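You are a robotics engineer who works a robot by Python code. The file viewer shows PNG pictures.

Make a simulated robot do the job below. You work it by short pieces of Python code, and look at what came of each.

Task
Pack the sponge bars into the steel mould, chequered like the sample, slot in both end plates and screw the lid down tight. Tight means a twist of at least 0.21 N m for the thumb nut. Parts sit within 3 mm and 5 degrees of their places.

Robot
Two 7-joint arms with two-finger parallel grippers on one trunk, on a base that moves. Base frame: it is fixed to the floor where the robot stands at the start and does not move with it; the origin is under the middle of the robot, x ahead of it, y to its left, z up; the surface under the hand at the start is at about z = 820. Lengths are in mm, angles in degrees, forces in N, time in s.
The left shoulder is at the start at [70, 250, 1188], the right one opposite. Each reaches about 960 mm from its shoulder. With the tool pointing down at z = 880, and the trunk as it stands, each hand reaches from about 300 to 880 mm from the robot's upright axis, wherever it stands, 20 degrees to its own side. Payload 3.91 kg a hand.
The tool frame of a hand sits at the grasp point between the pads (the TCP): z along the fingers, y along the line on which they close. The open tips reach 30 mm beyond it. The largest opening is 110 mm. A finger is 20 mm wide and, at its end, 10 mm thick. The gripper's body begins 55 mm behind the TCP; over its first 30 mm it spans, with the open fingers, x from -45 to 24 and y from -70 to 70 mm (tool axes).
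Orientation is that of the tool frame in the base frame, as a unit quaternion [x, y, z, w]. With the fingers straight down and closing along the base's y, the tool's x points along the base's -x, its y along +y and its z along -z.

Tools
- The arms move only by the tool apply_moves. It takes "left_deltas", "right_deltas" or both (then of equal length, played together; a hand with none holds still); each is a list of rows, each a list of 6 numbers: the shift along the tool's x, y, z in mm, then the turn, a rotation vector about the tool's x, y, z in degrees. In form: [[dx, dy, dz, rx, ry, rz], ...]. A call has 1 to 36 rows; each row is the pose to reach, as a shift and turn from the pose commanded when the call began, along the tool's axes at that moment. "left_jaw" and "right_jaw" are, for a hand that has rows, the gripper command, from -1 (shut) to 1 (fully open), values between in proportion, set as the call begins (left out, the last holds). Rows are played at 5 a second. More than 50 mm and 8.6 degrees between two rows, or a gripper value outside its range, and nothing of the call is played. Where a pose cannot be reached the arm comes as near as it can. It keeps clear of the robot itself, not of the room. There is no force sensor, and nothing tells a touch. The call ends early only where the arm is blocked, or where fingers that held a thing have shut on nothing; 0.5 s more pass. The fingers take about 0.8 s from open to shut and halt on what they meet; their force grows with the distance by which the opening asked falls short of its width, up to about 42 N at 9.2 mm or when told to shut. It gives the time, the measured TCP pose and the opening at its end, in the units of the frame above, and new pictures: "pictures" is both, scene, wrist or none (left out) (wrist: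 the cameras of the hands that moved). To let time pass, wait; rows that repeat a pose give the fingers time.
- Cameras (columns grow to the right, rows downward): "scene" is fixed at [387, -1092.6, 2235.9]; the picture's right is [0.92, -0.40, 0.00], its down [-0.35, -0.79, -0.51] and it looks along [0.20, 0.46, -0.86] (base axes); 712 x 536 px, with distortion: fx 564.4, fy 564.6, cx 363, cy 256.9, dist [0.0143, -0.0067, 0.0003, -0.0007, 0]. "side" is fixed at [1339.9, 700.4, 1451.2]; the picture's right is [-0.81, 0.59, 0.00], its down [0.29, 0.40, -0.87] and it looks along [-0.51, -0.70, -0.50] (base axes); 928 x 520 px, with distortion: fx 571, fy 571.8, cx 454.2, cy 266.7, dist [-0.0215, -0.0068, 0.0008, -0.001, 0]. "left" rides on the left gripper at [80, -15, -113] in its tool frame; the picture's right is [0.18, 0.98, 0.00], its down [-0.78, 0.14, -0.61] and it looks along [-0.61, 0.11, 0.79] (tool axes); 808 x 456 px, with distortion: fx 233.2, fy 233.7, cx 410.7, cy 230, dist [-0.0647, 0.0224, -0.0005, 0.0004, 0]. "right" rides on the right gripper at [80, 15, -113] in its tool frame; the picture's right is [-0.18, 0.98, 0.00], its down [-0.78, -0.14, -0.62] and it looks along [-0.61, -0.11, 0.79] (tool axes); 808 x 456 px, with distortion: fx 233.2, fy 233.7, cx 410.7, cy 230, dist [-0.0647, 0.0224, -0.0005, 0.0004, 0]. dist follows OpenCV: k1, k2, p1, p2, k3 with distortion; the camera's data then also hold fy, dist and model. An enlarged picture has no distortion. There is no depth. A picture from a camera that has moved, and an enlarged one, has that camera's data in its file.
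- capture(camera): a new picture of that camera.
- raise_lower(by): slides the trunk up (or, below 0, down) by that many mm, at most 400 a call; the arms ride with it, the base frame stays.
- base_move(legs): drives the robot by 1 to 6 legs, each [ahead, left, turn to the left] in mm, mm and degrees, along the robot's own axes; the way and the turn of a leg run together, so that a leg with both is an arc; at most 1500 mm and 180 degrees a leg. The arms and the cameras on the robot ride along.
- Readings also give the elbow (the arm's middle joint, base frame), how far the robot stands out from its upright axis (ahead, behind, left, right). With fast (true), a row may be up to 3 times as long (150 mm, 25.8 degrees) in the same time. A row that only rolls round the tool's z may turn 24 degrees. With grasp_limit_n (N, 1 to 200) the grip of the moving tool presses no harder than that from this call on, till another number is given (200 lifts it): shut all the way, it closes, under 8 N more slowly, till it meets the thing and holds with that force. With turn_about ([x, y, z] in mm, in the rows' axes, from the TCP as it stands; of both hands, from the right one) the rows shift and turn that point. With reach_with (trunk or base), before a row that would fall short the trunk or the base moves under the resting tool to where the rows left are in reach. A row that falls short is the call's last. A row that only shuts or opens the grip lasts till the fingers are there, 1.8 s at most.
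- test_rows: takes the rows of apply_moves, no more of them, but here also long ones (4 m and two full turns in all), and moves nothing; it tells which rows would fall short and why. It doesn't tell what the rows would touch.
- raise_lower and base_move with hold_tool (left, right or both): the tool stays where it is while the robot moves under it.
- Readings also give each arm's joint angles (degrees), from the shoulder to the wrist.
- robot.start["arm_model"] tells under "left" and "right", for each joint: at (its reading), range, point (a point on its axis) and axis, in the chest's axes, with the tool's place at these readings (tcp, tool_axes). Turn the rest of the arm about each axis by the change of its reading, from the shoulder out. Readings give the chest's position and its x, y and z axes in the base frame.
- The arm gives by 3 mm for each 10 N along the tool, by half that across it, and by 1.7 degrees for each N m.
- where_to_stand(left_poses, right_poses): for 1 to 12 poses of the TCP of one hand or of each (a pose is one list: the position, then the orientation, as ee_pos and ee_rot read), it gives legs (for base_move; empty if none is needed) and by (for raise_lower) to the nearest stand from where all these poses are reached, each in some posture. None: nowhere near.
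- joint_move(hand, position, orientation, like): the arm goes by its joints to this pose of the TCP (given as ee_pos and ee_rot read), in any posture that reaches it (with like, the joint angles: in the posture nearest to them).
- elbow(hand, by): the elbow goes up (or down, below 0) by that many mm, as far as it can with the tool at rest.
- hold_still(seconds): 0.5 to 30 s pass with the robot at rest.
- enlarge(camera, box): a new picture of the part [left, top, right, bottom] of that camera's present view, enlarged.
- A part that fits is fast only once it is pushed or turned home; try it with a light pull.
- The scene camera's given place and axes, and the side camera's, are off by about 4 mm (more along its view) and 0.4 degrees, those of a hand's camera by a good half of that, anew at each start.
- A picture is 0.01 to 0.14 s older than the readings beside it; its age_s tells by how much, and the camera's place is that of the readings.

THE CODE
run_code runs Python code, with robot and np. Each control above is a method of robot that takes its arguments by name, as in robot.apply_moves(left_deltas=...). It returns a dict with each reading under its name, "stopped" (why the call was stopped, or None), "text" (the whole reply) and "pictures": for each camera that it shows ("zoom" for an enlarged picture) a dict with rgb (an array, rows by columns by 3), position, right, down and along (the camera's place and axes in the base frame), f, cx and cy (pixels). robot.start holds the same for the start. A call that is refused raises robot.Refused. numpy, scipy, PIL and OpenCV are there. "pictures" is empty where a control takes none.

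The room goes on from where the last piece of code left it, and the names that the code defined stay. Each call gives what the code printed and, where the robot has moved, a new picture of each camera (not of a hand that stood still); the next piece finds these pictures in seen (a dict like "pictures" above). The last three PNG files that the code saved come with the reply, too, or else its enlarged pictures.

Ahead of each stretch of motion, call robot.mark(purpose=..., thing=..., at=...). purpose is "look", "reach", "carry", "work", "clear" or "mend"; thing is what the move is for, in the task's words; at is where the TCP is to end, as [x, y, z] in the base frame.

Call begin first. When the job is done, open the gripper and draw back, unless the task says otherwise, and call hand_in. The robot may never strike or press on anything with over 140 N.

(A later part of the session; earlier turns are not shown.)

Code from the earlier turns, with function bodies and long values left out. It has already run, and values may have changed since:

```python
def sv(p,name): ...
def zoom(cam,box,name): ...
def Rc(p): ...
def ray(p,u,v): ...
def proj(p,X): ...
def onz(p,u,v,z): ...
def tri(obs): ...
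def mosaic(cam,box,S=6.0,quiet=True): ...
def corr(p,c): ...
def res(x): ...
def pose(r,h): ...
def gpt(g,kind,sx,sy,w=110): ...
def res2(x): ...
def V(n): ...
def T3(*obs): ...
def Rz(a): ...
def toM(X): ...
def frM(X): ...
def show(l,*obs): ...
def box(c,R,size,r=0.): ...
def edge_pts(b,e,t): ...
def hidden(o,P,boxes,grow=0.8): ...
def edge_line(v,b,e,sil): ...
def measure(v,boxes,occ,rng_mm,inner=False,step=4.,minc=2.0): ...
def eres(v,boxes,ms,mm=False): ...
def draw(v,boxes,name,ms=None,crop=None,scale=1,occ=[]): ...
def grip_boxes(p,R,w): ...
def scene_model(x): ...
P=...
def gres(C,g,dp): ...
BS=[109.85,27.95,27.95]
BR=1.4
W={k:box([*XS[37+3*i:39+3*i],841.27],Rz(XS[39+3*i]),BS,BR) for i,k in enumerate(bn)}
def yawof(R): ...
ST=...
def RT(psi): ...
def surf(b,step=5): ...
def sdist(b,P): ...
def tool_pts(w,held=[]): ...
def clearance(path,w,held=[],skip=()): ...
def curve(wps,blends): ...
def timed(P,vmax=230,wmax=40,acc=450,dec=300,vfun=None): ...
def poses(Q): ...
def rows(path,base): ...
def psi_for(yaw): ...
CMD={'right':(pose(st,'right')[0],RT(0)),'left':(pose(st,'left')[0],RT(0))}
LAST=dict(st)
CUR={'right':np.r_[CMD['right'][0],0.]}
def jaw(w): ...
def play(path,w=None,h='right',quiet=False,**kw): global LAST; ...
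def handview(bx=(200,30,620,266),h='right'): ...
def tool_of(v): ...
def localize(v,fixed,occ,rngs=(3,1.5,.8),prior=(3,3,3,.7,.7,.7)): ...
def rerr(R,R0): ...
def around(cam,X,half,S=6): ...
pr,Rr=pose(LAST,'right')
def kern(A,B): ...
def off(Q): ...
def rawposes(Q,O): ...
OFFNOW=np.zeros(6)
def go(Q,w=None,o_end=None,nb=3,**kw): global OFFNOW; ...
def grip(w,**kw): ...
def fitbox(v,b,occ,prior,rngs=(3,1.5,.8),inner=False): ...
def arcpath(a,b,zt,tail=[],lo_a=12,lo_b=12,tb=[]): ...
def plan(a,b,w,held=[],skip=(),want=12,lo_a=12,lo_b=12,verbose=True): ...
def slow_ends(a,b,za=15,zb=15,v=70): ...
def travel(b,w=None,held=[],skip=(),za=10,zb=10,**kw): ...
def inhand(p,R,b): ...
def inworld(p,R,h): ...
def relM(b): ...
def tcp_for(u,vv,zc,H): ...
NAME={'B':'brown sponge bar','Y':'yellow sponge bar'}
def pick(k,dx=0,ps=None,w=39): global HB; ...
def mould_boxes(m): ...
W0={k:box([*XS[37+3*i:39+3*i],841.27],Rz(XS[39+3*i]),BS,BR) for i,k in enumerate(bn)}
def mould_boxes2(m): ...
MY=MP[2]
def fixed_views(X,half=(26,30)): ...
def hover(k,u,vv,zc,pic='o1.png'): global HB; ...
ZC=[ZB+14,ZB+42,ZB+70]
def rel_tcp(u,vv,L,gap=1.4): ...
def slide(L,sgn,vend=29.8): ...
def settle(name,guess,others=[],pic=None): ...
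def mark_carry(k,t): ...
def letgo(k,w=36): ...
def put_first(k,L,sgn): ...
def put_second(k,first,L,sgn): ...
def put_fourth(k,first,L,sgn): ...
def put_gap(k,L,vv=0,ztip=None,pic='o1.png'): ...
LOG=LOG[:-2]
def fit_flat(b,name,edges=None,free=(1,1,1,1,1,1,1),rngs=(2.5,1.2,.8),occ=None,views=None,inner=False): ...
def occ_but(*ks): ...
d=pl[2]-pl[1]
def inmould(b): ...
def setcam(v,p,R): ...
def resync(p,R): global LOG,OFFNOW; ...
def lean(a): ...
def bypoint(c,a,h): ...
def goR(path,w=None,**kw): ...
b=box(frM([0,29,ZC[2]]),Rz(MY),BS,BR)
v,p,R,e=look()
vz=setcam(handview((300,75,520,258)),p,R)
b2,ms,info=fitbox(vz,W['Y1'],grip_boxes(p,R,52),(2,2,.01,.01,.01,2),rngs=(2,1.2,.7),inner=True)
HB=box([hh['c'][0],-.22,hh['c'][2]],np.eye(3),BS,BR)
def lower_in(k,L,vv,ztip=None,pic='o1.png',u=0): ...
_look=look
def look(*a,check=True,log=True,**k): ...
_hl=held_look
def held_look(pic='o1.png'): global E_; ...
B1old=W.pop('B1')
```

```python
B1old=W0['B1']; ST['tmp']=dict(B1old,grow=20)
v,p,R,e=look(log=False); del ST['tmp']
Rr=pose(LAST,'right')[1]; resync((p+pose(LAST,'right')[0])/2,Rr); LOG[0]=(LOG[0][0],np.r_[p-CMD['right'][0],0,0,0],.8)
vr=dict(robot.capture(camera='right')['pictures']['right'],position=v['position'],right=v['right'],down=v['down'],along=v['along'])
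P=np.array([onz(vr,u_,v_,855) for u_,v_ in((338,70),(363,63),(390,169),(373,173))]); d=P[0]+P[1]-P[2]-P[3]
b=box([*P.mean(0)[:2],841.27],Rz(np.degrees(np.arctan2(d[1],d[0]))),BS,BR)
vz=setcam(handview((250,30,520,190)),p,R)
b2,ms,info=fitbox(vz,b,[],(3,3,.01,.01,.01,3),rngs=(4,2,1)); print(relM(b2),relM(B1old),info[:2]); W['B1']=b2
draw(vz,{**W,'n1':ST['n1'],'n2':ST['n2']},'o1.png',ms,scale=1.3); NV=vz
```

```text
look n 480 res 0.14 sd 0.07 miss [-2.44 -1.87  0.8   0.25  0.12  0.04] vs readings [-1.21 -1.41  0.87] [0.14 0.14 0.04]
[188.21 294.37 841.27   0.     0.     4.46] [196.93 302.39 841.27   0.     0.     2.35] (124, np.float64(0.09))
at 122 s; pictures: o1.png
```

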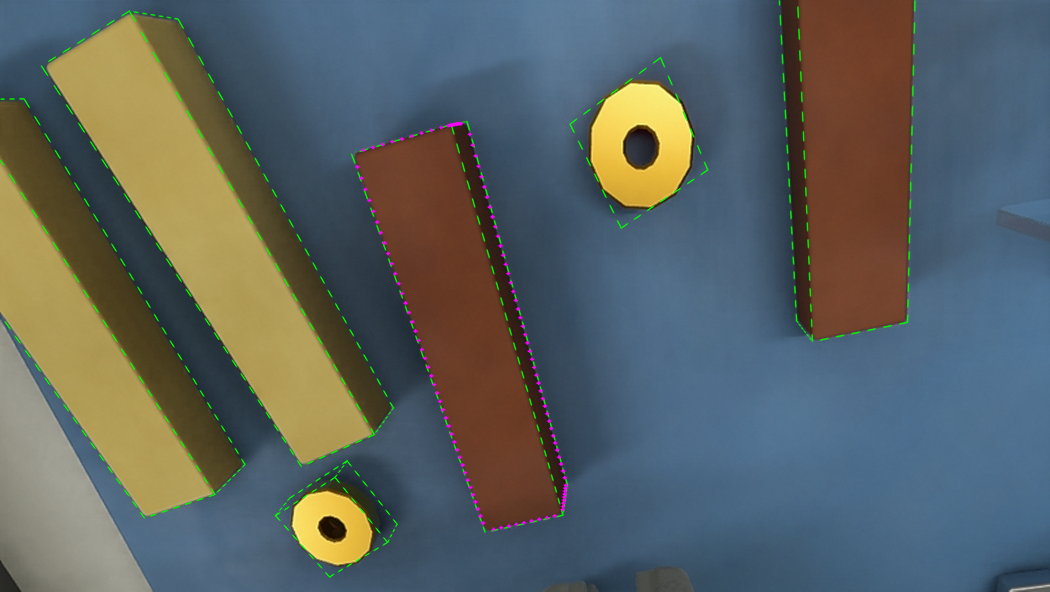

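```python
def pick(k,depth=9,w=39,direct=False,purpose='reach'):
    global HB
    b=W[k]; ps=psi_for(yawof(b['R'])); hz=44-depth
    tg=np.r_[b['c'][:2],b['c'][2]+hz,ps]
    robot.mark(purpose=purpose,thing=NAME[k[0]],at=tg[:3].round(1).tolist())
    if direct: a=CUR['right']; go(timed(curve([a,tg+[0,0,80,0],tg],[(60,55)]),vfun=slow_ends(a,tg,0,10)),w)
    else: travel(tg,w,lo_b=20)
    v,p,R,e=look(); h=inhand(p,R,b); print(' bar in hand',h['c'])
    if h['c'][2]>36.3 or h['c'][2]<hz-2.5 or abs(h['c'][1])>3:
        go([tg],o_end=np.r_[e[:3],OFFNOW[3:]],nb=1); v,p,R,e=look(); h=inhand(p,R,b); print(' bar in hand',h['c'])
    grip(0,grasp_limit_n=10)
    if not 25<LAST['right_grip_width']<29.5: raise RuntimeError('grip')
    HB=box([h['c'][0],-.2,h['c'][2]],np.eye(3),BS,BR); del W[k]
pick('B1',15,direct=True,purpose='mend')
put_first('B1',2,1)
pick('Y3')
put_second('Y3','B1',2,1)
```

```text
t 123.7 rows 7 M [188.4  296.68 870.8 ] err [-0.03  1.28  0.88] [ 0.08 -0.24  0.12] w 39.0 J [70.1, 29.8, -70.7, 62.4, -109.6, 89.4, 46.6]
 look n 306 res 0.11 sd 0.03 miss [-0.89  1.07  0.38  0.07 -0.17  0.09] vs readings [-0.82 -0.65  0.33] [-0.01  0.07 -0.03]
 bar in hand [ 1.09  0.83 29.38]
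t 124.8 rows 1 M [187.99 296.63 870.9 ] err [-0.43  1.38  0.98] [ 0.23 -0.03  0.12] w 27.3 J [70.1, 29.8, -70.6, 62.4, -109.4, 89.5, 46.6]
 arc 1014 0 [('Y6', (13.1, 55)), ('B2', (13.1, 55)), ('w1', (14.0, 55)), ('studA', (14.5, 45))]
t 128.1 rows 14 M [ -1.03  34.55 952.8 ] err [-1.3  -0.61  0.56] [ 0.25 -0.1   0.32] w 27.3 J [59.6, 78.8, -62.7, 116.0, -96.3, 89.9, 57.0]
 look n 439 res 0.19 sd 0.07 miss [-0.52  0.08  0.31  0.29  0.34  0.28] vs readings [ 0.65 -0.31  0.77] [ 0.06  0.38 -0.01]
 held [ -0.82  34.96 923.61   0.14   0.59   0.28] [ 1.   -0.22 29.38] (23, np.float64(0.05))
t 128.9 rows 2 M [  1.43  35.95 941.3 ] err [ 0.91 -0.08  0.88] [ 0.14 -0.08  0.13] w 27.3 J [58.6, 78.4, -63.2, 115.4, -97.2, 88.6, 57.3]
t 129.4 rows 1 M [ -0.04  36.66 940.8 ] err [-0.19  1.12  0.38] [ 0.25 -0.1   0.13] w 36.3 J [58.5, 78.4, -63.3, 115.5, -97.2, 88.6, 57.4]
 look n 414 res 0.17 sd 0.04 miss [ 1.29  0.88 -1.11  0.4   0.48 -0.21] vs readings [ 0.38 -0.08 -0.05] [ 0.18  0.53 -0.02]
 placed B1 [  0.85  35.75 911.3   -0.     0.    -0.37] (61, np.float64(0.14))
 arc 1002 0.55 [('B1', (4.5, 1)), ('Y3', (5.5, 65)), ('w1', (8.2, 1)), ('Y2', (12.3, 65))]
t 133.1 rows 15 M [221.69 358.69 876.7 ] err [-0.03  1.    1.11] [-0.19 -0.05  0.2 ] w 39.4 J [74.7, 16.9, -71.7, 42.3, -110.1, 88.1, 31.3]
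 look n 256 res 0.12 sd 0.07 miss [ 0.16 -0.26  1.11 -0.17  0.29  0.18] vs readings [ 0.24 -0.64  1.11] [0.05 0.16 0.04]
 bar in hand [-0.03 -0.37 36.11]
t 134.8 rows 1 M [221.58 358.43 877.  ] err [-0.23  0.8   1.41] [ 0.04 -0.06  0.31] w 27.3 J [74.7, 17.1, -71.6, 42.6, -110.0, 88.1, 31.3]
 arc 1018 0 [('B1', (2.1, 66)), ('n1', (10.0, 2)), ('Y1', (10.0, 66)), ('B2', (10.1, 66))]
t 138.9 rows 15 M [  2.25   3.28 958.4 ] err [1.32 0.23 1.21] [ 0.05 -0.06  0.14] w 27.3 J [59.4, 82.8, -62.8, 115.5, -95.4, 88.3, 53.4]
 look n 508 res 0.13 sd 0.05 miss [ 1.02  0.39  0.62 -0.25 -0.13 -0.01] vs readings [-0.78 -0.43  0.54] [0.06 0.28 0.06]
 held [  0.27   3.12 921.91  -0.19  -0.07  -0.01] [-0.7  -0.22 36.11] (24, np.float64(0.03))
t 140.4 rows 5 M [ -0.04  29.57 955.  ] err [-0.82  0.69 -0.87] [ 0.05 -0.06  0.12] w 27.3 J [59.8, 79.4, -62.5, 116.1, -96.5, 90.0, 56.9]
t 141.0 rows 1 M [  0.26  29.36 954.9 ] err [-0.62  0.39 -0.97] [ 0.05 -0.06  0.12] w 36.4 J [59.8, 79.4, -62.5, 116.0, -96.4, 89.9, 56.8]
 look n 449 res 0.15 sd 0.06 miss [-0.4  -0.48 -0.03 -0.22 -0.13 -0.03] vs readings [ 0.29 -0.39  1.11] [0.09 0.28 0.04]
 placed Y3 [ -0.33  29.67 911.3   -0.     0.    -0.26] (71, np.float64(0.08))
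 placed B1 [  1.33  57.05 911.3   -0.     0.    -0.27] (89, np.float64(0.16))
at 141 s; pictures: scene, right, side, o1.png
```

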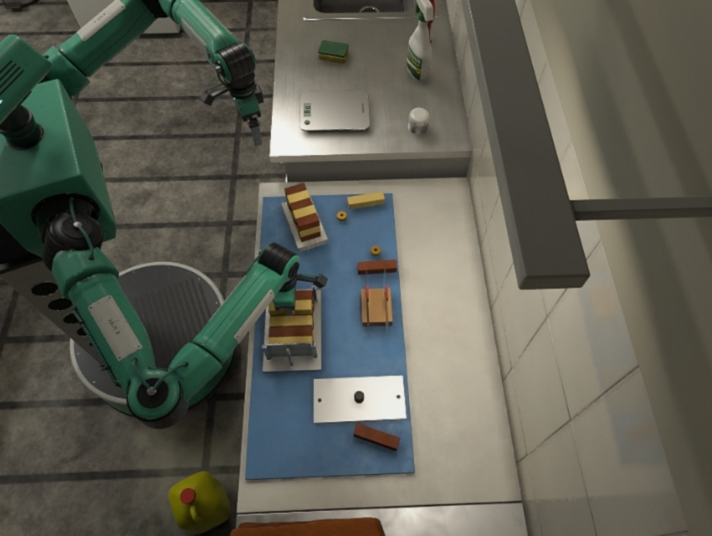

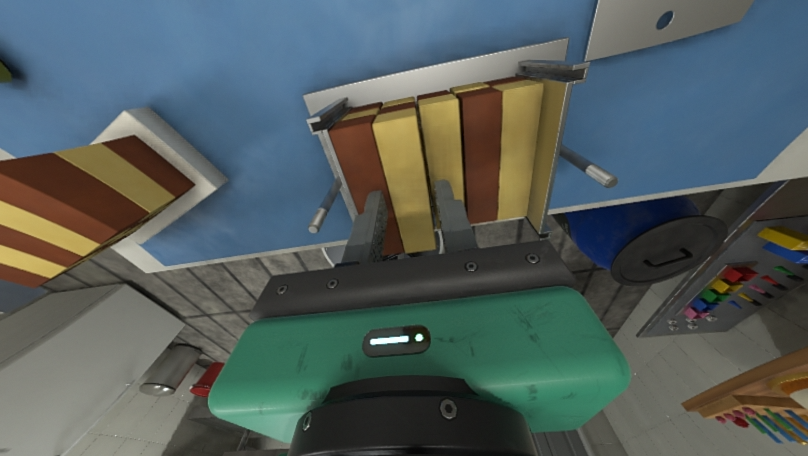

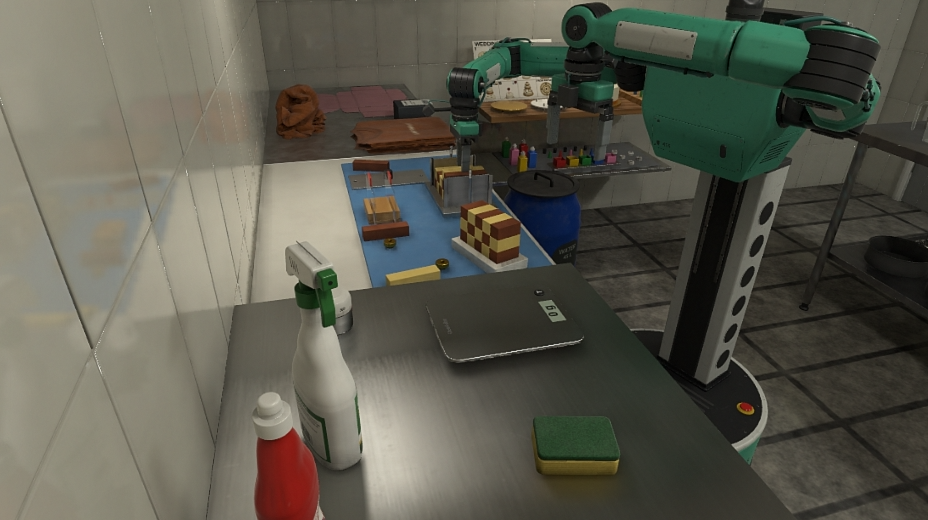

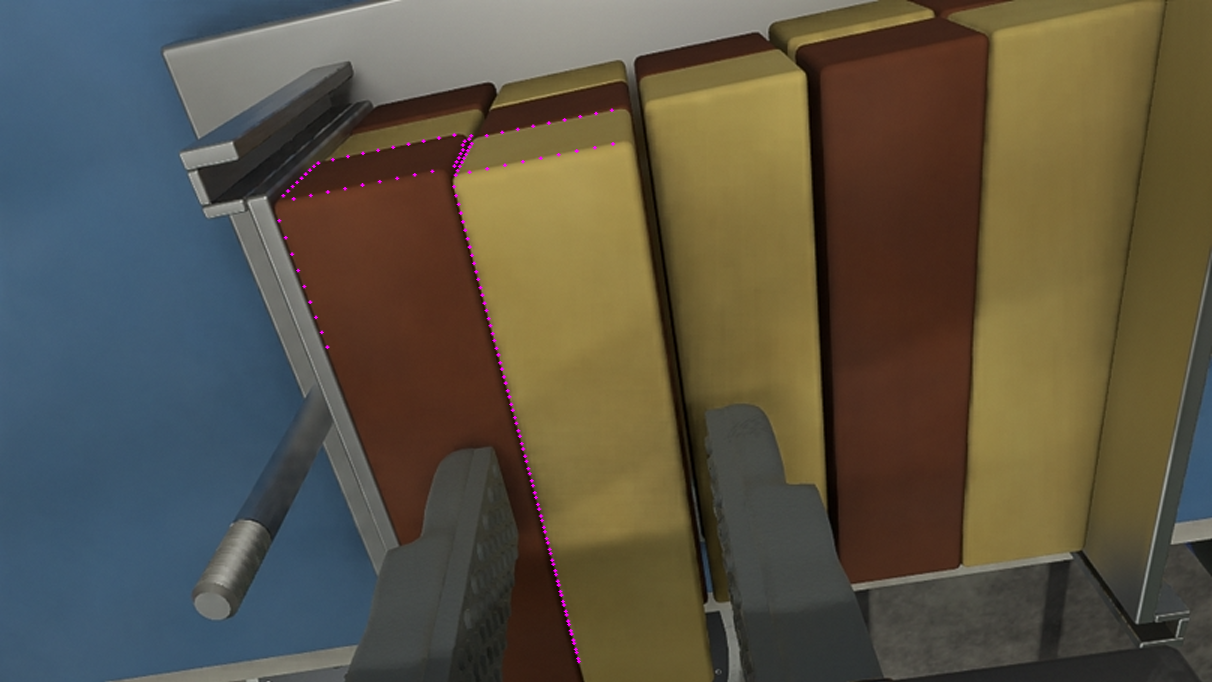

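```python
pick('B8',15)
put_first('B8',2,-1)
pick('Y2')
put_fourth('Y2','B8',2,-1)
```

```text
arc 994 0 [('B1', (1.4, 0)), ('B8', (5.5, 57)), ('Y3', (5.7, 0)), ('w1', (13.8, 0))]
t 144.4 rows 14 M [ 208.67 -287.84  868.8 ] err [ 0.83 -0.25 -0.63] [ 0.23 -0.    0.03] w 39.2 J [63.5, 63.9, -61.0, 33.7, -100.1, 82.9, 9.9]
 look n 244 res 0.05 sd 0.08 miss [-0.4  -0.56 -1.36 -0.02 -0.   -0.02] vs readings [-0.51  0.25  0.41] [-0.2   0.18  0.13]
 bar in hand [-0.09 -0.69 27.64]
t 145.7 rows 1 M [ 208.01 -288.63  869.6 ] err [-0.07 -0.75  0.17] [-0.09  0.12  0.02] w 27.4 J [63.5, 64.1, -61.1, 34.2, -100.3, 82.9, 10.3]
 arc 1012 0 [('lid', (10.2, 0)), ('w-1', (14.0, 55)), ('studB', (15.2, 45)), ('Y5', (17.3, 55))]
t 148.8 rows 14 M [  1.23 -34.52 952.6 ] err [0.85 0.5  2.15] [ 0.04  0.07 -0.1 ] w 27.3 J [56.0, 87.4, -61.4, 114.0, -93.9, 85.4, 48.1]
 look n 444 res 0.14 sd 0.06 miss [ 0.88  0.61  2.31  0.01  0.23 -0.23] vs readings [1.01 0.88 0.74] [0.16 0.44 0.07]
 held [  0.66 -34.15 925.61  -0.08   0.9   -0.23] [ 0.08 -0.22 27.64] (24, np.float64(0.04))
t 149.5 rows 2 M [  0.24 -35.56 938.7 ] err [0.59 0.47 2.06] [-0.03 -0.26  0.14] w 27.4 J [54.8, 87.5, -62.3, 114.1, -94.9, 83.2, 47.8]
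t 150.3 rows 1 M [  0.21 -35.47 937.6 ] err [0.59 0.57 0.96] [-0.03 -0.26  0.14] w 36.1 J [54.7, 87.5, -62.3, 114.1, -94.9, 83.2, 47.8]
 look n 406 res 0.15 sd 0.08 miss [-0.75  0.19 -1.71 -0.05 -0.05  0.25] vs readings [ 0.02  0.24 -0.01] [0.17 0.49 0.07]
 placed B8 [ -0.32 -35.44 911.3   -0.     0.    -0.  ] (65, np.float64(0.07))
 arc 976 0.55 [('B8', (5.3, 0)), ('Y2', (5.5, 73)), ('w-1', (7.7, 0)), ('Y5', (12.2, 0))]
t 154.8 rows 17 M [210.35 413.98 877.2 ] err [-1.75  1.15  2.45] [-0.23 -0.06  0.21] w 39.4 J [76.0, 9.5, -72.5, 35.1, -110.5, 86.8, 36.4]
 look n 93 res 0.06 sd 0.28 miss [-0.21 -0.15 -0.03 -0.22 -0.25 -0.07] vs readings [ 0.41 -0.92 -0.86] [-0.1  -0.15 -0.08]
 bar in hand [-0.01 -0.3  34.97]
t 156.0 rows 1 M [210.74 413.81 877.1 ] err [-1.45  0.85  2.35] [ 0.22 -0.11  0.21] w 27.3 J [75.9, 9.6, -72.3, 34.9, -110.2, 86.7, 36.2]
 arc 1017 0 [('Y3', (8.2, 70)), ('B8', (8.6, 70)), ('studA', (17.6, 56)), ('n1', (18.2, 0))]
t 158.0 rows 16 M [ 154.4   303.61 1010.1 ] err [255.56 228.96  30.98] [0.26 0.19 6.71] w 10.8 J [79.0, 32.9, -68.0, 73.9, -103.8, 102.2, 52.6]
time: 158.0
left_ee_pos: [542.3, -4.5, 1138.8]
left_ee_rot: [-0.002, 1.0, 0.001, -0.001]
left_grip_width: 110.2
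left_joint angles: [108.4, 17.8, -91.6, 95.0, -72.4, 92.5, -102.6]
left_elbow: [436.6, 350.9, 1306.4]
right_ee_pos: [715.4, -246.8, 1010.1]
right_ee_rot: [0.992, -0.13, 0.001, -0.001]
right_grip_width: 10.8
right_joint angles: [79.0, 32.9, -68.0, 73.9, -103.8, 102.2, 52.6]
right_elbow: [412.5, -451.7, 1129.4]
right joints allow a turn about the tool's z of: [120.0, -220.0]
trunk travel left (down, up): [-622.0, 318.0]
robot x, y, heading: [-0.5, -1.9, 0.0]
stands out: [816.0, 290.0, 416.0, 537.0]
chest position: [4.9, -0.2, 1186.7]
chest axes: [[1.0, -0.0002, -0.0044], [0.0002, 1.0, 0.0009], [0.0044, -0.0009, 1.0]]
stopped in row 7 (right hand): the held thing left the tool; the commanded pose is now the measured one
Traceback (most recent call last):
  File "code20", line 25, in hover
    tg=tcp_for(u,vv,zc,HB); travel(tg,held=[HB])
                            ~~~~~~^^^^^^^^^^^^^^
  File "code17", line 27, in travel
    return go(Q,w)
  File "code16", line 18, in go
    try: return play(path,w,**kw)
                ~~~~^^^^^^^^^^^^^
  File "code14", line 11, in play
    if r['stopped']: print(r['text']); raise RuntimeError(r['stopped'])
                                       ^^^^^^^^^^^^^^^^^^^^^^^^^^^^^^^^
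RuntimeError: stopped in row 7 (right hand): the held thing left the tool; the commanded pose is now the measured one
at 158 s; pictures: scene, right, side, 347_zoom.png, 348_zoom.png, 351_zoom.png
```

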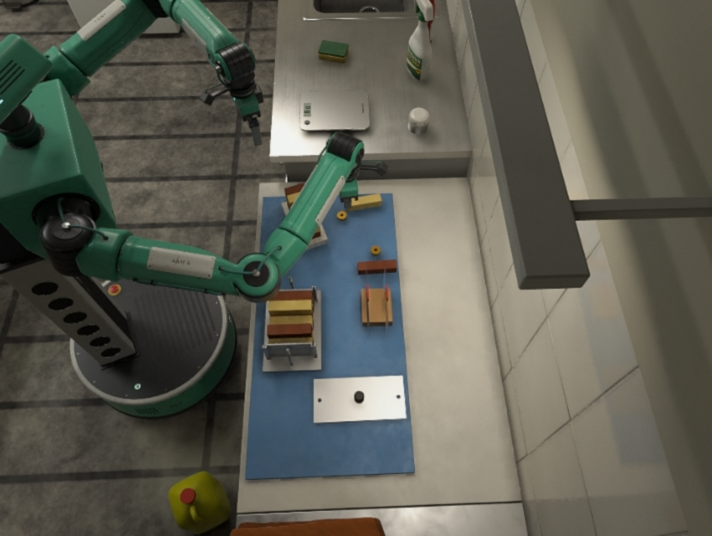

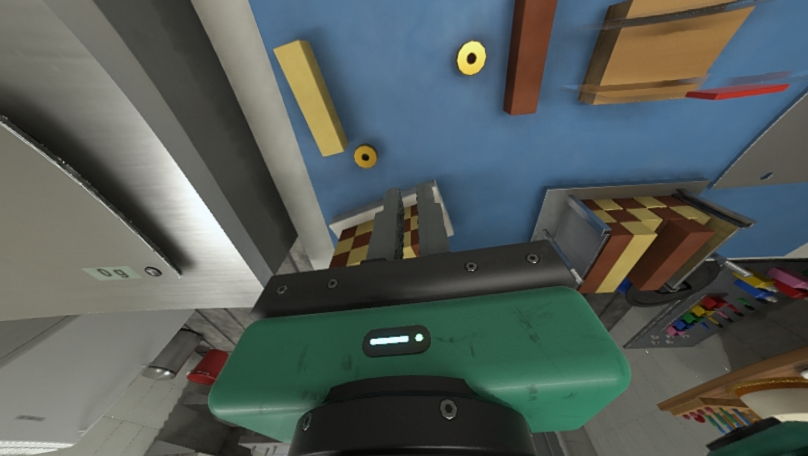

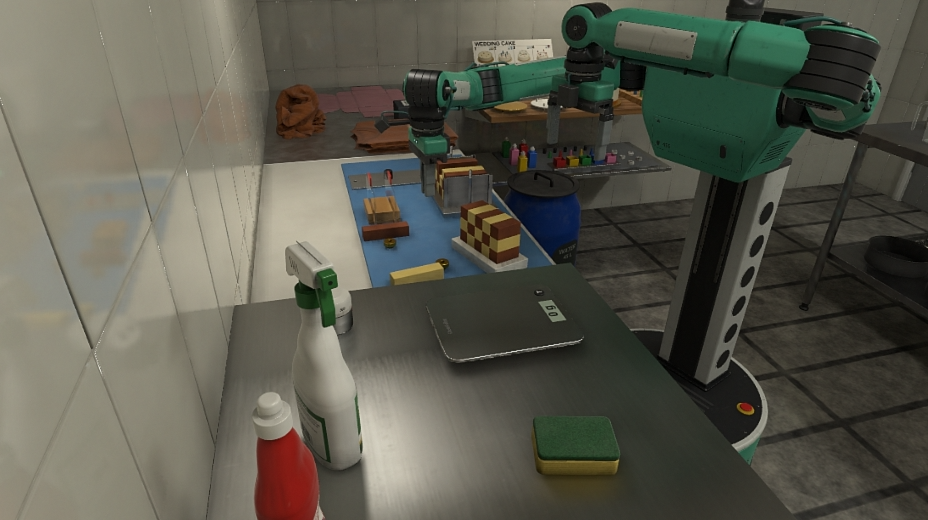

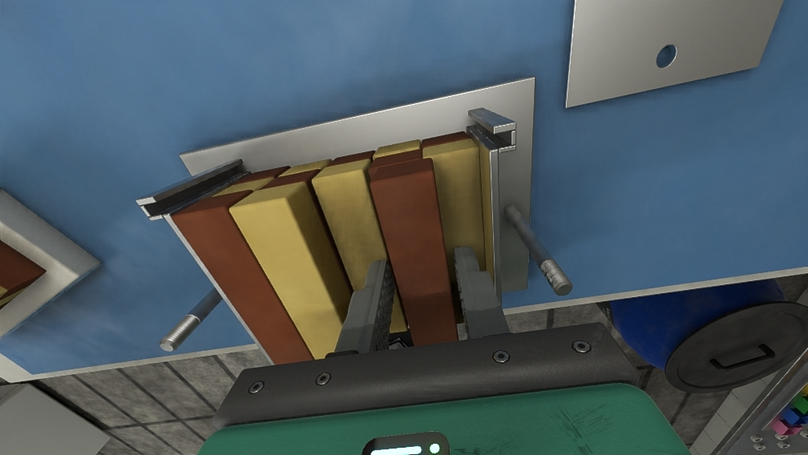

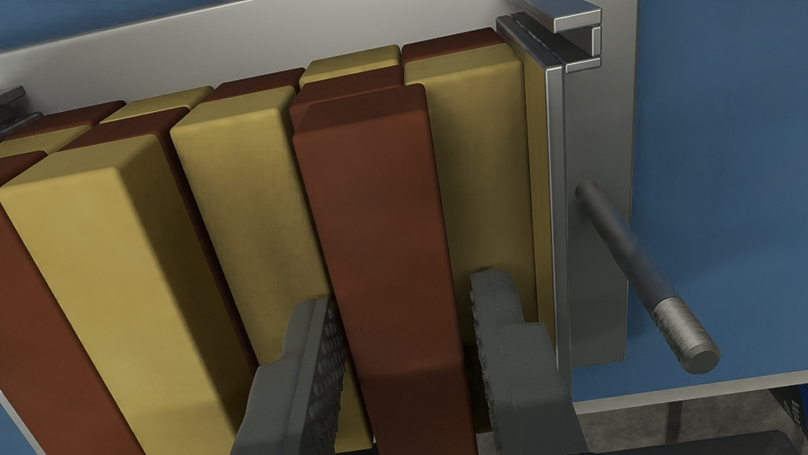

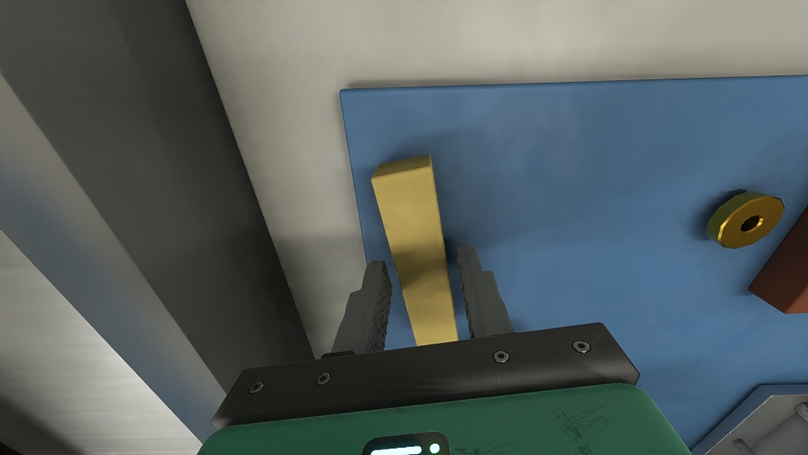

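```python
resync(*pose(LAST,'right'))
ST['tmp']=dict(W0['Y2'],grow=20)
v,p,R,e=look(log=False); del ST['tmp']
Rr=pose(LAST,'right')[1]; resync((p+pose(LAST,'right')[0])/2,Rr); LOG[0]=(LOG[0][0],np.r_[p-CMD['right'][0],0,0,0],.8)
vr=setcam(robot.capture(camera='right')['pictures']['right'],p,R)
P=np.array([onz(vr,u_,v_,855) for u_,v_ in((274,50),(300,40),(342,152),(324,157))]); d=P[0]+P[1]-P[2]-P[3]
b=box([*P.mean(0)[:2],841.27],Rz(np.degrees(np.arctan2(d[1],d[0]))),BS,BR)
vz=setcam(handview((240,25,520,183)),p,R)
b2,ms,info=fitbox(vz,b,[],(3,3,.01,.01,.01,3),rngs=(4,2,1)); print(relM(b2),relM(W0['Y2']),info[:2]); W['Y2']=b2
draw(vz,{**W,'n1':ST['n1'],'n2':ST['n2']},'o1.png',ms,scale=1.3); NV2=vz
```

```text
look n 266 res 0.11 sd 0.21 miss [-0.98  0.17 -0.74  0.05  0.01  0.05] vs readings [ 0.36 -0.08 -0.28] [-0.05  0.14  0.05]
[201.32 405.52 841.27  -0.    -0.     9.75] [210.93 412.83 841.27   0.     0.     8.97] (124, np.float64(0.03))
at 158 s; pictures: o1.png
```

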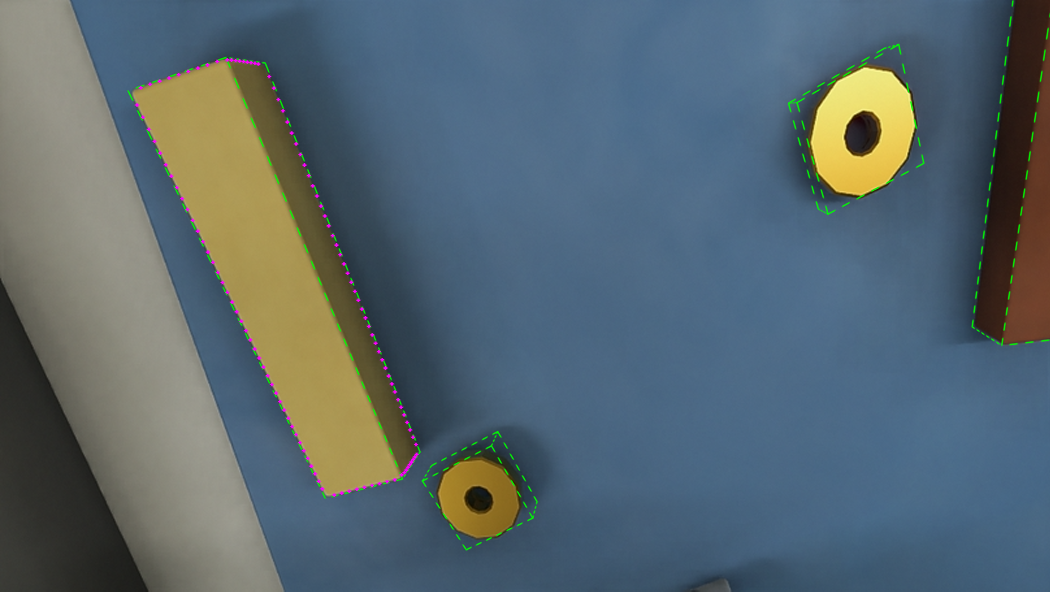

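```python
SPD=dict(vmax=230,acc=450)
def travel(b,w=None,held=[],skip=(),za=10,zb=10,**kw):
    a=CUR['right']; b=np.array(b,float); P=plan(a,b,w or LAST['right_grip_width'],held,skip,**kw)
    Q=timed(P,vfun=slow_ends(a,b,za,zb),**(dict(vmax=170,acc=130,dec=200) if held else {})); t=robot.test_rows(right_deltas=rows(rawposes(Q,off(Q)),CMD['right']))['text']
    if not t.startswith('every row'): raise RuntimeError(t)
    return go(Q,w)
_g=grip
def grip(w,**kw):
    if kw.get('grasp_limit_n')==10: kw['grasp_limit_n']=20
    return _g(w,**kw)
pick('Y2',11,direct=True,purpose='mend')
mark_carry('Y2',rel_tcp(0,-29.8,2)); hover('Y2',0,-2.8,ZC[2]+34,'o1.png')
```

```text
t 160.1 rows 8 M [201.98 407.67 874.  ] err [ 0.98  1.84 -0.58] [ 0.11 -0.01  0.04] w 38.5 J [75.3, 12.0, -73.6, 40.0, -109.4, 87.2, 38.1]
 look n 146 res 0.06 sd 0.18 miss [ 0.72  1.41 -0.89 -0.26 -0.01  0.1 ] vs readings [-0.06 -0.56 -0.02] [-0.37  0.    0.06]
 bar in hand [-0.45  1.39 32.12]
t 161.5 rows 1 M [202.78 408.64 874.7 ] err [2.08 2.44 0.12] [0.01 0.11 0.04] w 27.1 J [75.4, 11.7, -73.6, 39.4, -109.3, 87.2, 37.8]
 arc 1014 0 [('n1', (5.6, 0)), ('Y3', (13.0, 68)), ('B8', (13.2, 68)), ('studA', (17.7, 55))]
t 167.0 rows 22 M [  0.74  -1.62 978.2 ] err [0.54 1.48 0.36] [ 0.09  0.09 -0.05] w 27.1 J [61.6, 83.5, -62.1, 115.2, -93.0, 90.9, 52.4]
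 look n 525 res 0.14 sd 0.06 miss [ 0.86  1.3   1.07  0.16  0.47 -0.05] vs readings [ 0.52 -0.01  0.6 ] [0.02 0.38 0.02]
 held [  0.17  -1.29 946.37  -0.03   0.93  -0.05] [-0.33 -0.22 32.12] (23, np.float64(0.05))
at 167 s; pictures: scene, right, side, o1.png
```

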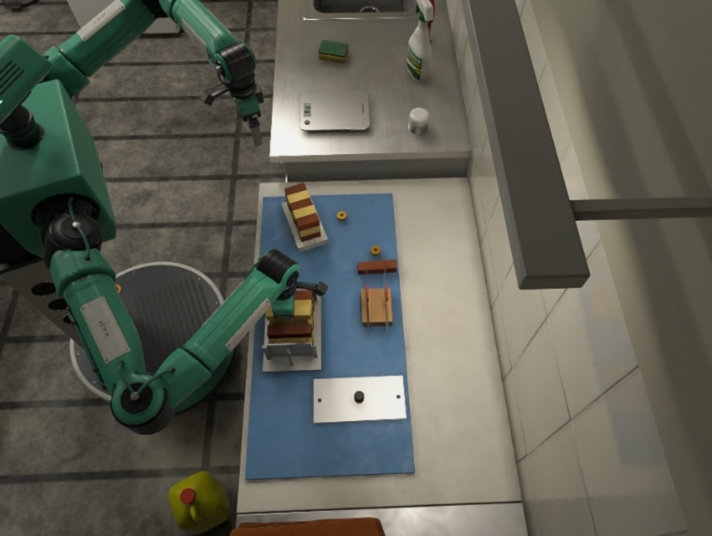

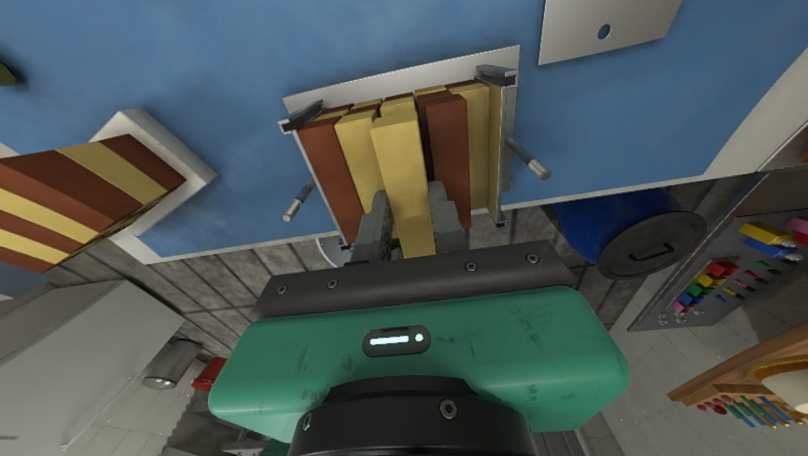

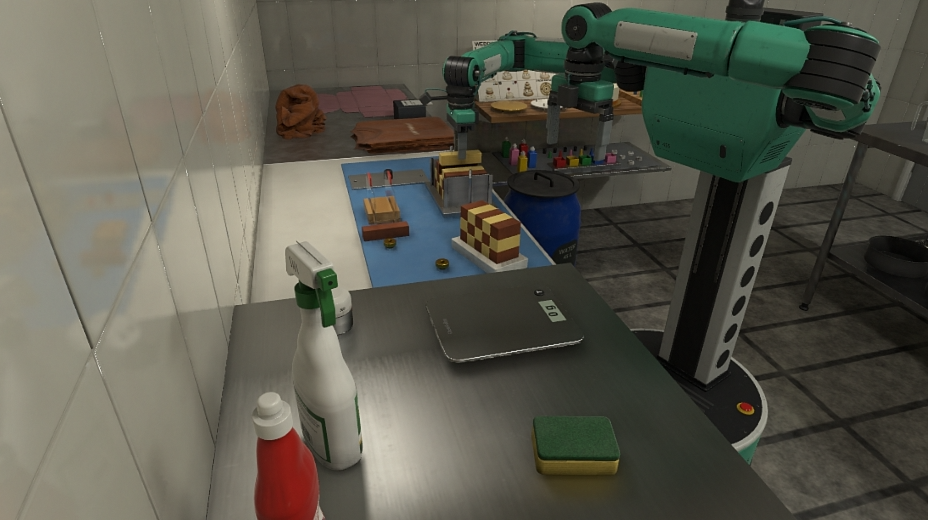

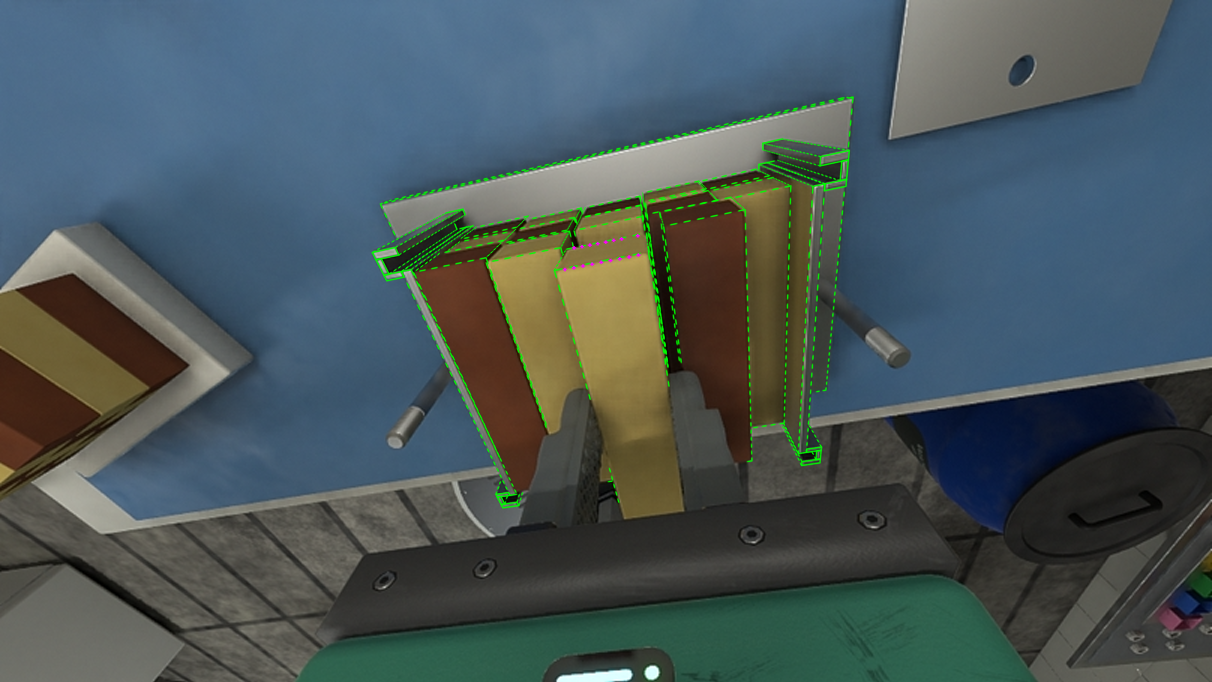

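```python
t=rel_tcp(0,-30.1,2,1.2); a=rel_tcp(0,-2.8,2,1.2)
go(timed(curve([CUR['right'],a+[0,0,17,0],a,t],[(2,2),(4,3)]),vmax=45,acc=200,dec=100),o_end=E_,nb=1)
v,p,R,e=look([HB]); print(toM(p)); assert abs(p[2]-t[2])<2 and LAST['right_grip_width']<29
letgo('Y2'); settle('Y2',[0,-29.9,ZC[2]],[('B8',[-.3,-57.9,ZC[2]])],pic='o1.png')
```

```text
t 168.8 rows 7 M [  0.55 -29.53 956.6 ] err [1.13 2.26 0.75] [ 0.09  0.09 -0.1 ] w 27.1 J [58.6, 86.9, -63.3, 114.0, -93.5, 86.3, 48.5]
 look n 457 res 0.14 sd 0.06 miss [ 0.26  0.47 -0.43  0.17  0.49 -0.03] vs readings [ 0.39  0.28 -1.14] [0.03 0.4  0.04]
[  0.4  -29.79 956.07]
t 169.3 rows 1 M [  0.82 -29.1  956.7 ] err [1.53 2.56 0.85] [ 0.11  0.2  -0.1 ] w 36.1 J [58.6, 86.9, -63.3, 113.9, -93.4, 86.3, 48.3]
 look n 450 res 0.13 sd 0.05 miss [ 0.26 -0.49 -0.64  0.23  0.54 -0.03] vs readings [-0.1  -0.85 -0.87] [0.08 0.34 0.04]
 placed Y2 [ -0.35 -29.89 911.3    0.     0.    -0.28] (71, np.float64(0.14))
 placed B8 [ -0.3  -58.11 911.3   -0.     0.     0.53] (91, np.float64(1.26))
at 169 s; pictures: scene, right, side, o1.png
```

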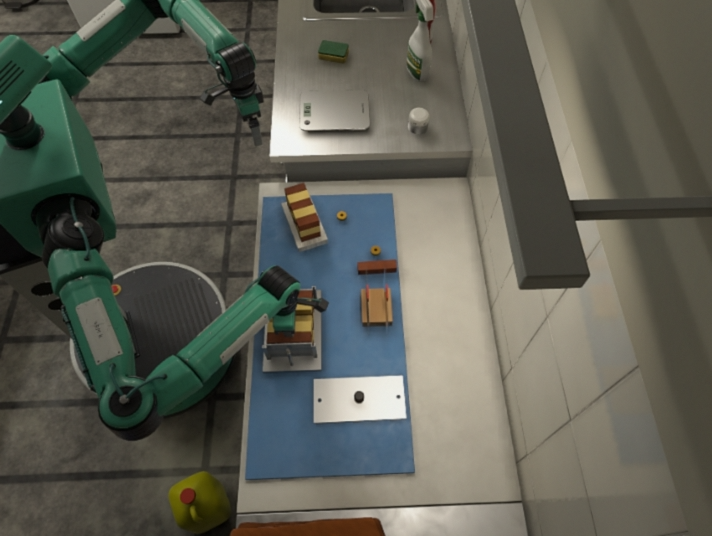

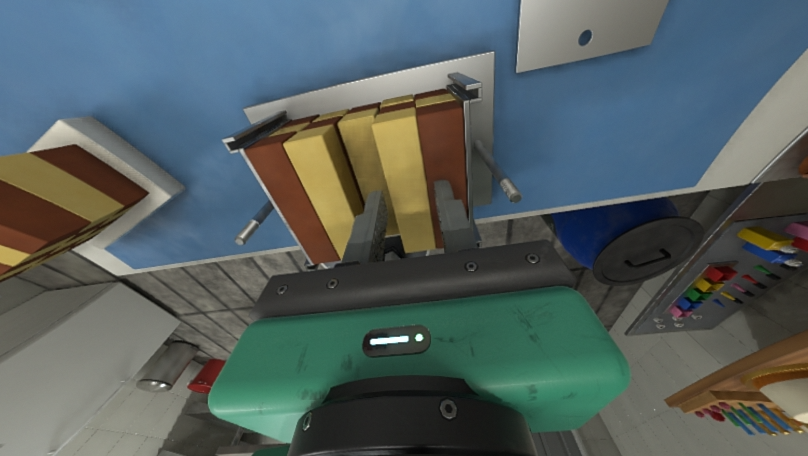

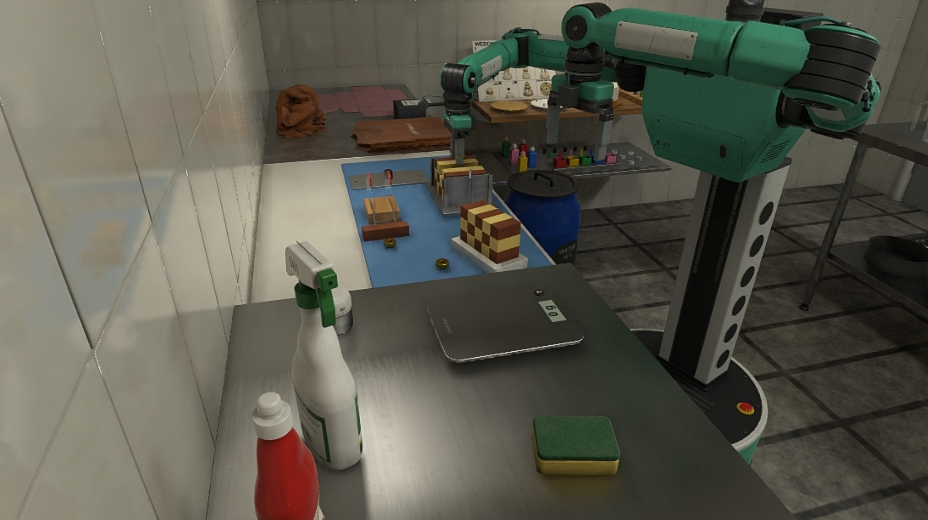

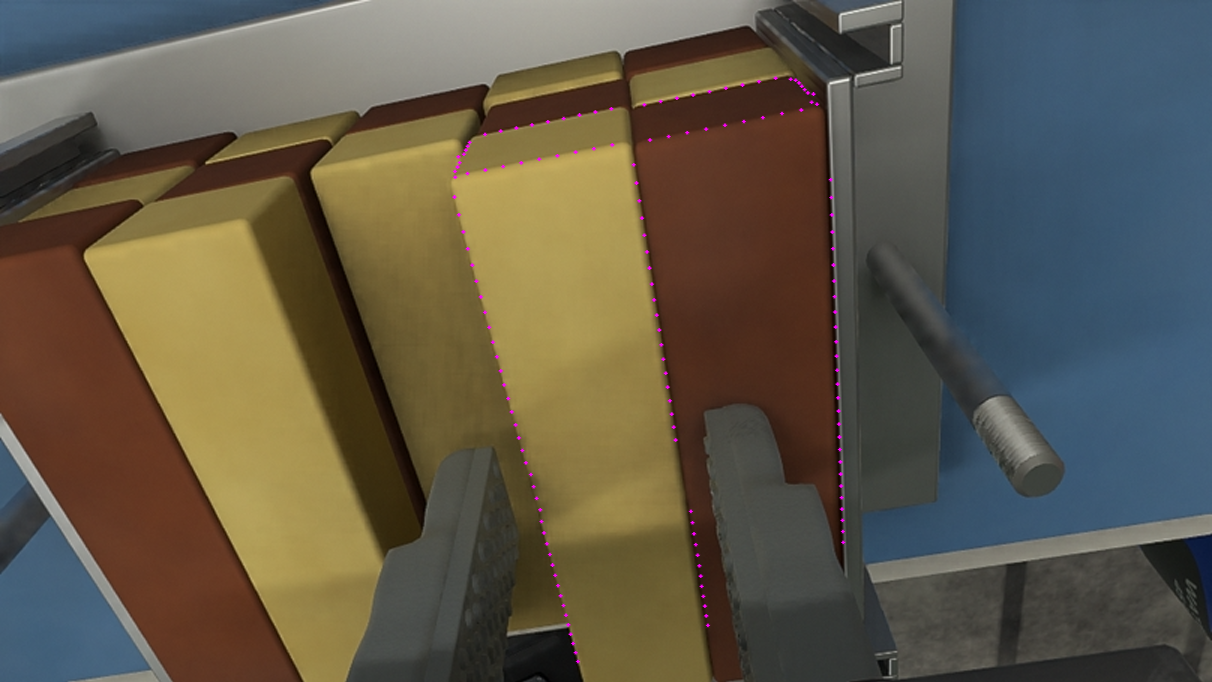

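```python
W['B8']=box(frM([-.3,-57.9,ZC[2]]),Rz(MY),BS,BR)
pick('B4',11)
mark_carry('B4',rel_tcp(0,-.1,2)); hover('B4',0,-.1,ZC[2]+34,'o1.png')
```

```text
arc 994 0.3 [('B8', (1.2, 0)), ('Y2', (5.2, 0)), ('B4', (5.5, 50)), ('pl2', (9.4, 51))]
t 172.3 rows 13 M [234.24 181.36 873.6 ] err [ 1.93  1.91 -1.18] [-0.18  0.18 -0.17] w 39.1 J [69.5, 37.7, -67.6, 58.1, -108.8, 89.0, 36.5]
 look n 180 res 0.04 sd 1.36 miss [-1.22  0.26 -1.14  0.09  0.01 -0.24] vs readings [-1.47 -0.08 -0.24] [ 0.2  -0.01 -0.05]
Traceback (most recent call last):
  File "code45", line 3, in <module>
    pick('B4',11)
    ~~~~^^^^^^^^^
  File "code40", line 9, in pick
    v,p,R,e=look(); h=inhand(p,R,b); print(' bar in hand',h['c'])
            ~~~~^^
  File "code37", line 5, in look
    if check and (np.abs(p-pose(LAST,'right')[0]).max()>2.6 or np.abs(rerr(R,pose(LAST,'right')[1])-[0,.2,0]).max()>.65): raise RuntimeError('picture and readings disagree')
                                                                                                                          ^^^^^^^^^^^^^^^^^^^^^^^^^^^^^^^^^^^^^^^^^^^^^^^^^^^
RuntimeError: picture and readings disagree
at 172 s; pictures: scene, right, side, 374_zoom.png
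```

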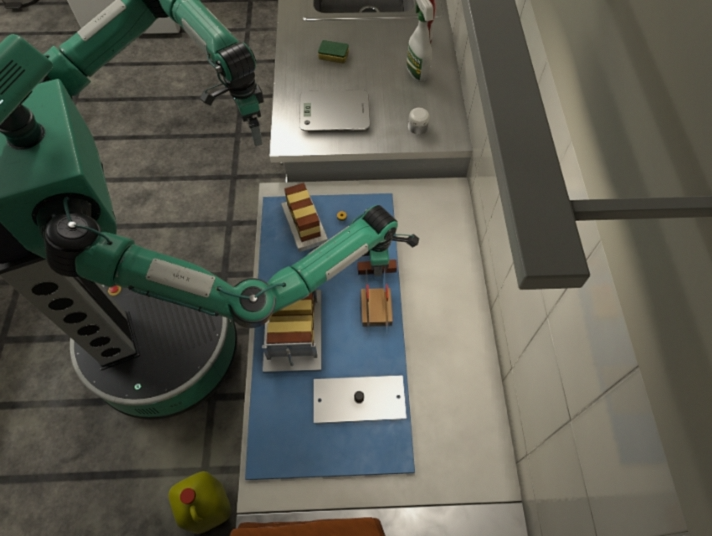

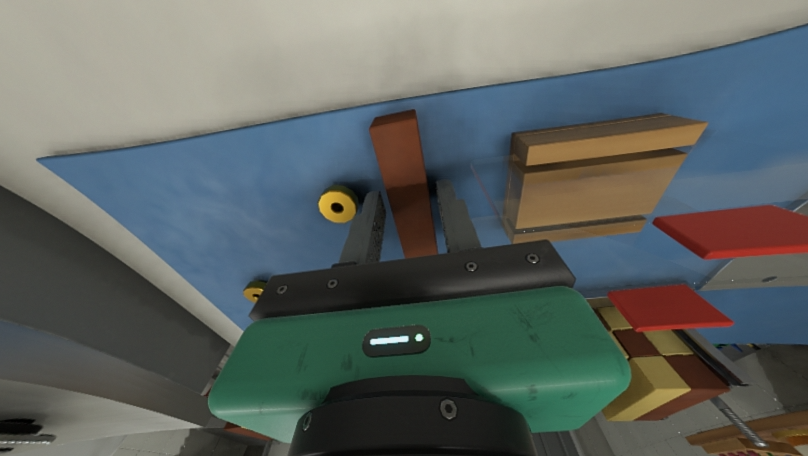

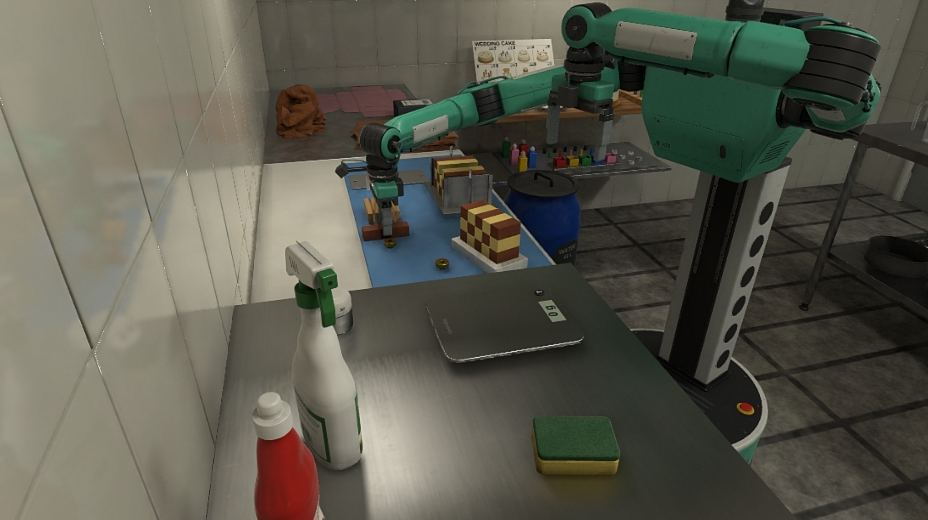

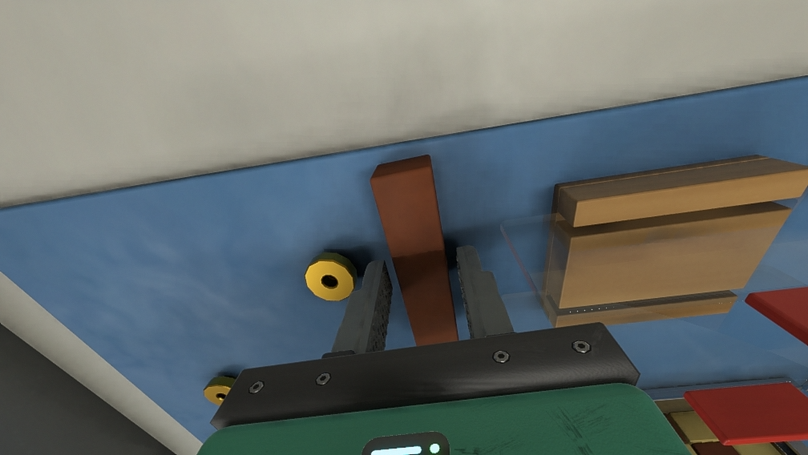

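```python
grip(0,grasp_limit_n=20); assert 25<LAST['right_grip_width']<29.5
HB=box([.3,-.22,32.4],np.eye(3),BS,BR); del W['B4']
mark_carry('B4',rel_tcp(0,-.1,2)); hover('B4',0,-.1,ZC[2]+34,'o1.png')
```

```text
t 173.5 rows 1 M [234.07 181.51 873.6 ] err [ 1.83  2.11 -1.18] [-0.06  0.16 -0.06] w 27.0 J [69.5, 37.7, -67.6, 57.8, -108.6, 89.0, 36.2]
 arc 1015 0 [('Y3', (8.8, 50)), ('Y2', (8.8, 50)), ('pl2', (12.3, 0)), ('n2', (15.3, 0))]
t 177.4 rows 18 M [  1.18   0.81 978.6 ] err [2.5  2.03 1.22] [ 0.12 -0.22 -0.01] w 27.0 J [60.1, 83.6, -60.6, 115.7, -93.5, 90.6, 52.8]
 look n 526 res 0.14 sd 0.06 miss [ 0.88  0.08  0.26  0.03 -0.1   0.03] vs readings [0.53 0.   0.31] [ 0.05  0.6  -0.01]
 held [  2.12   0.34 945.55   0.07   0.73   0.03] [ 1.58 -0.22 32.41] (24, np.float64(0.06))
at 177 s; pictures: scene, right, side, o1.png
```

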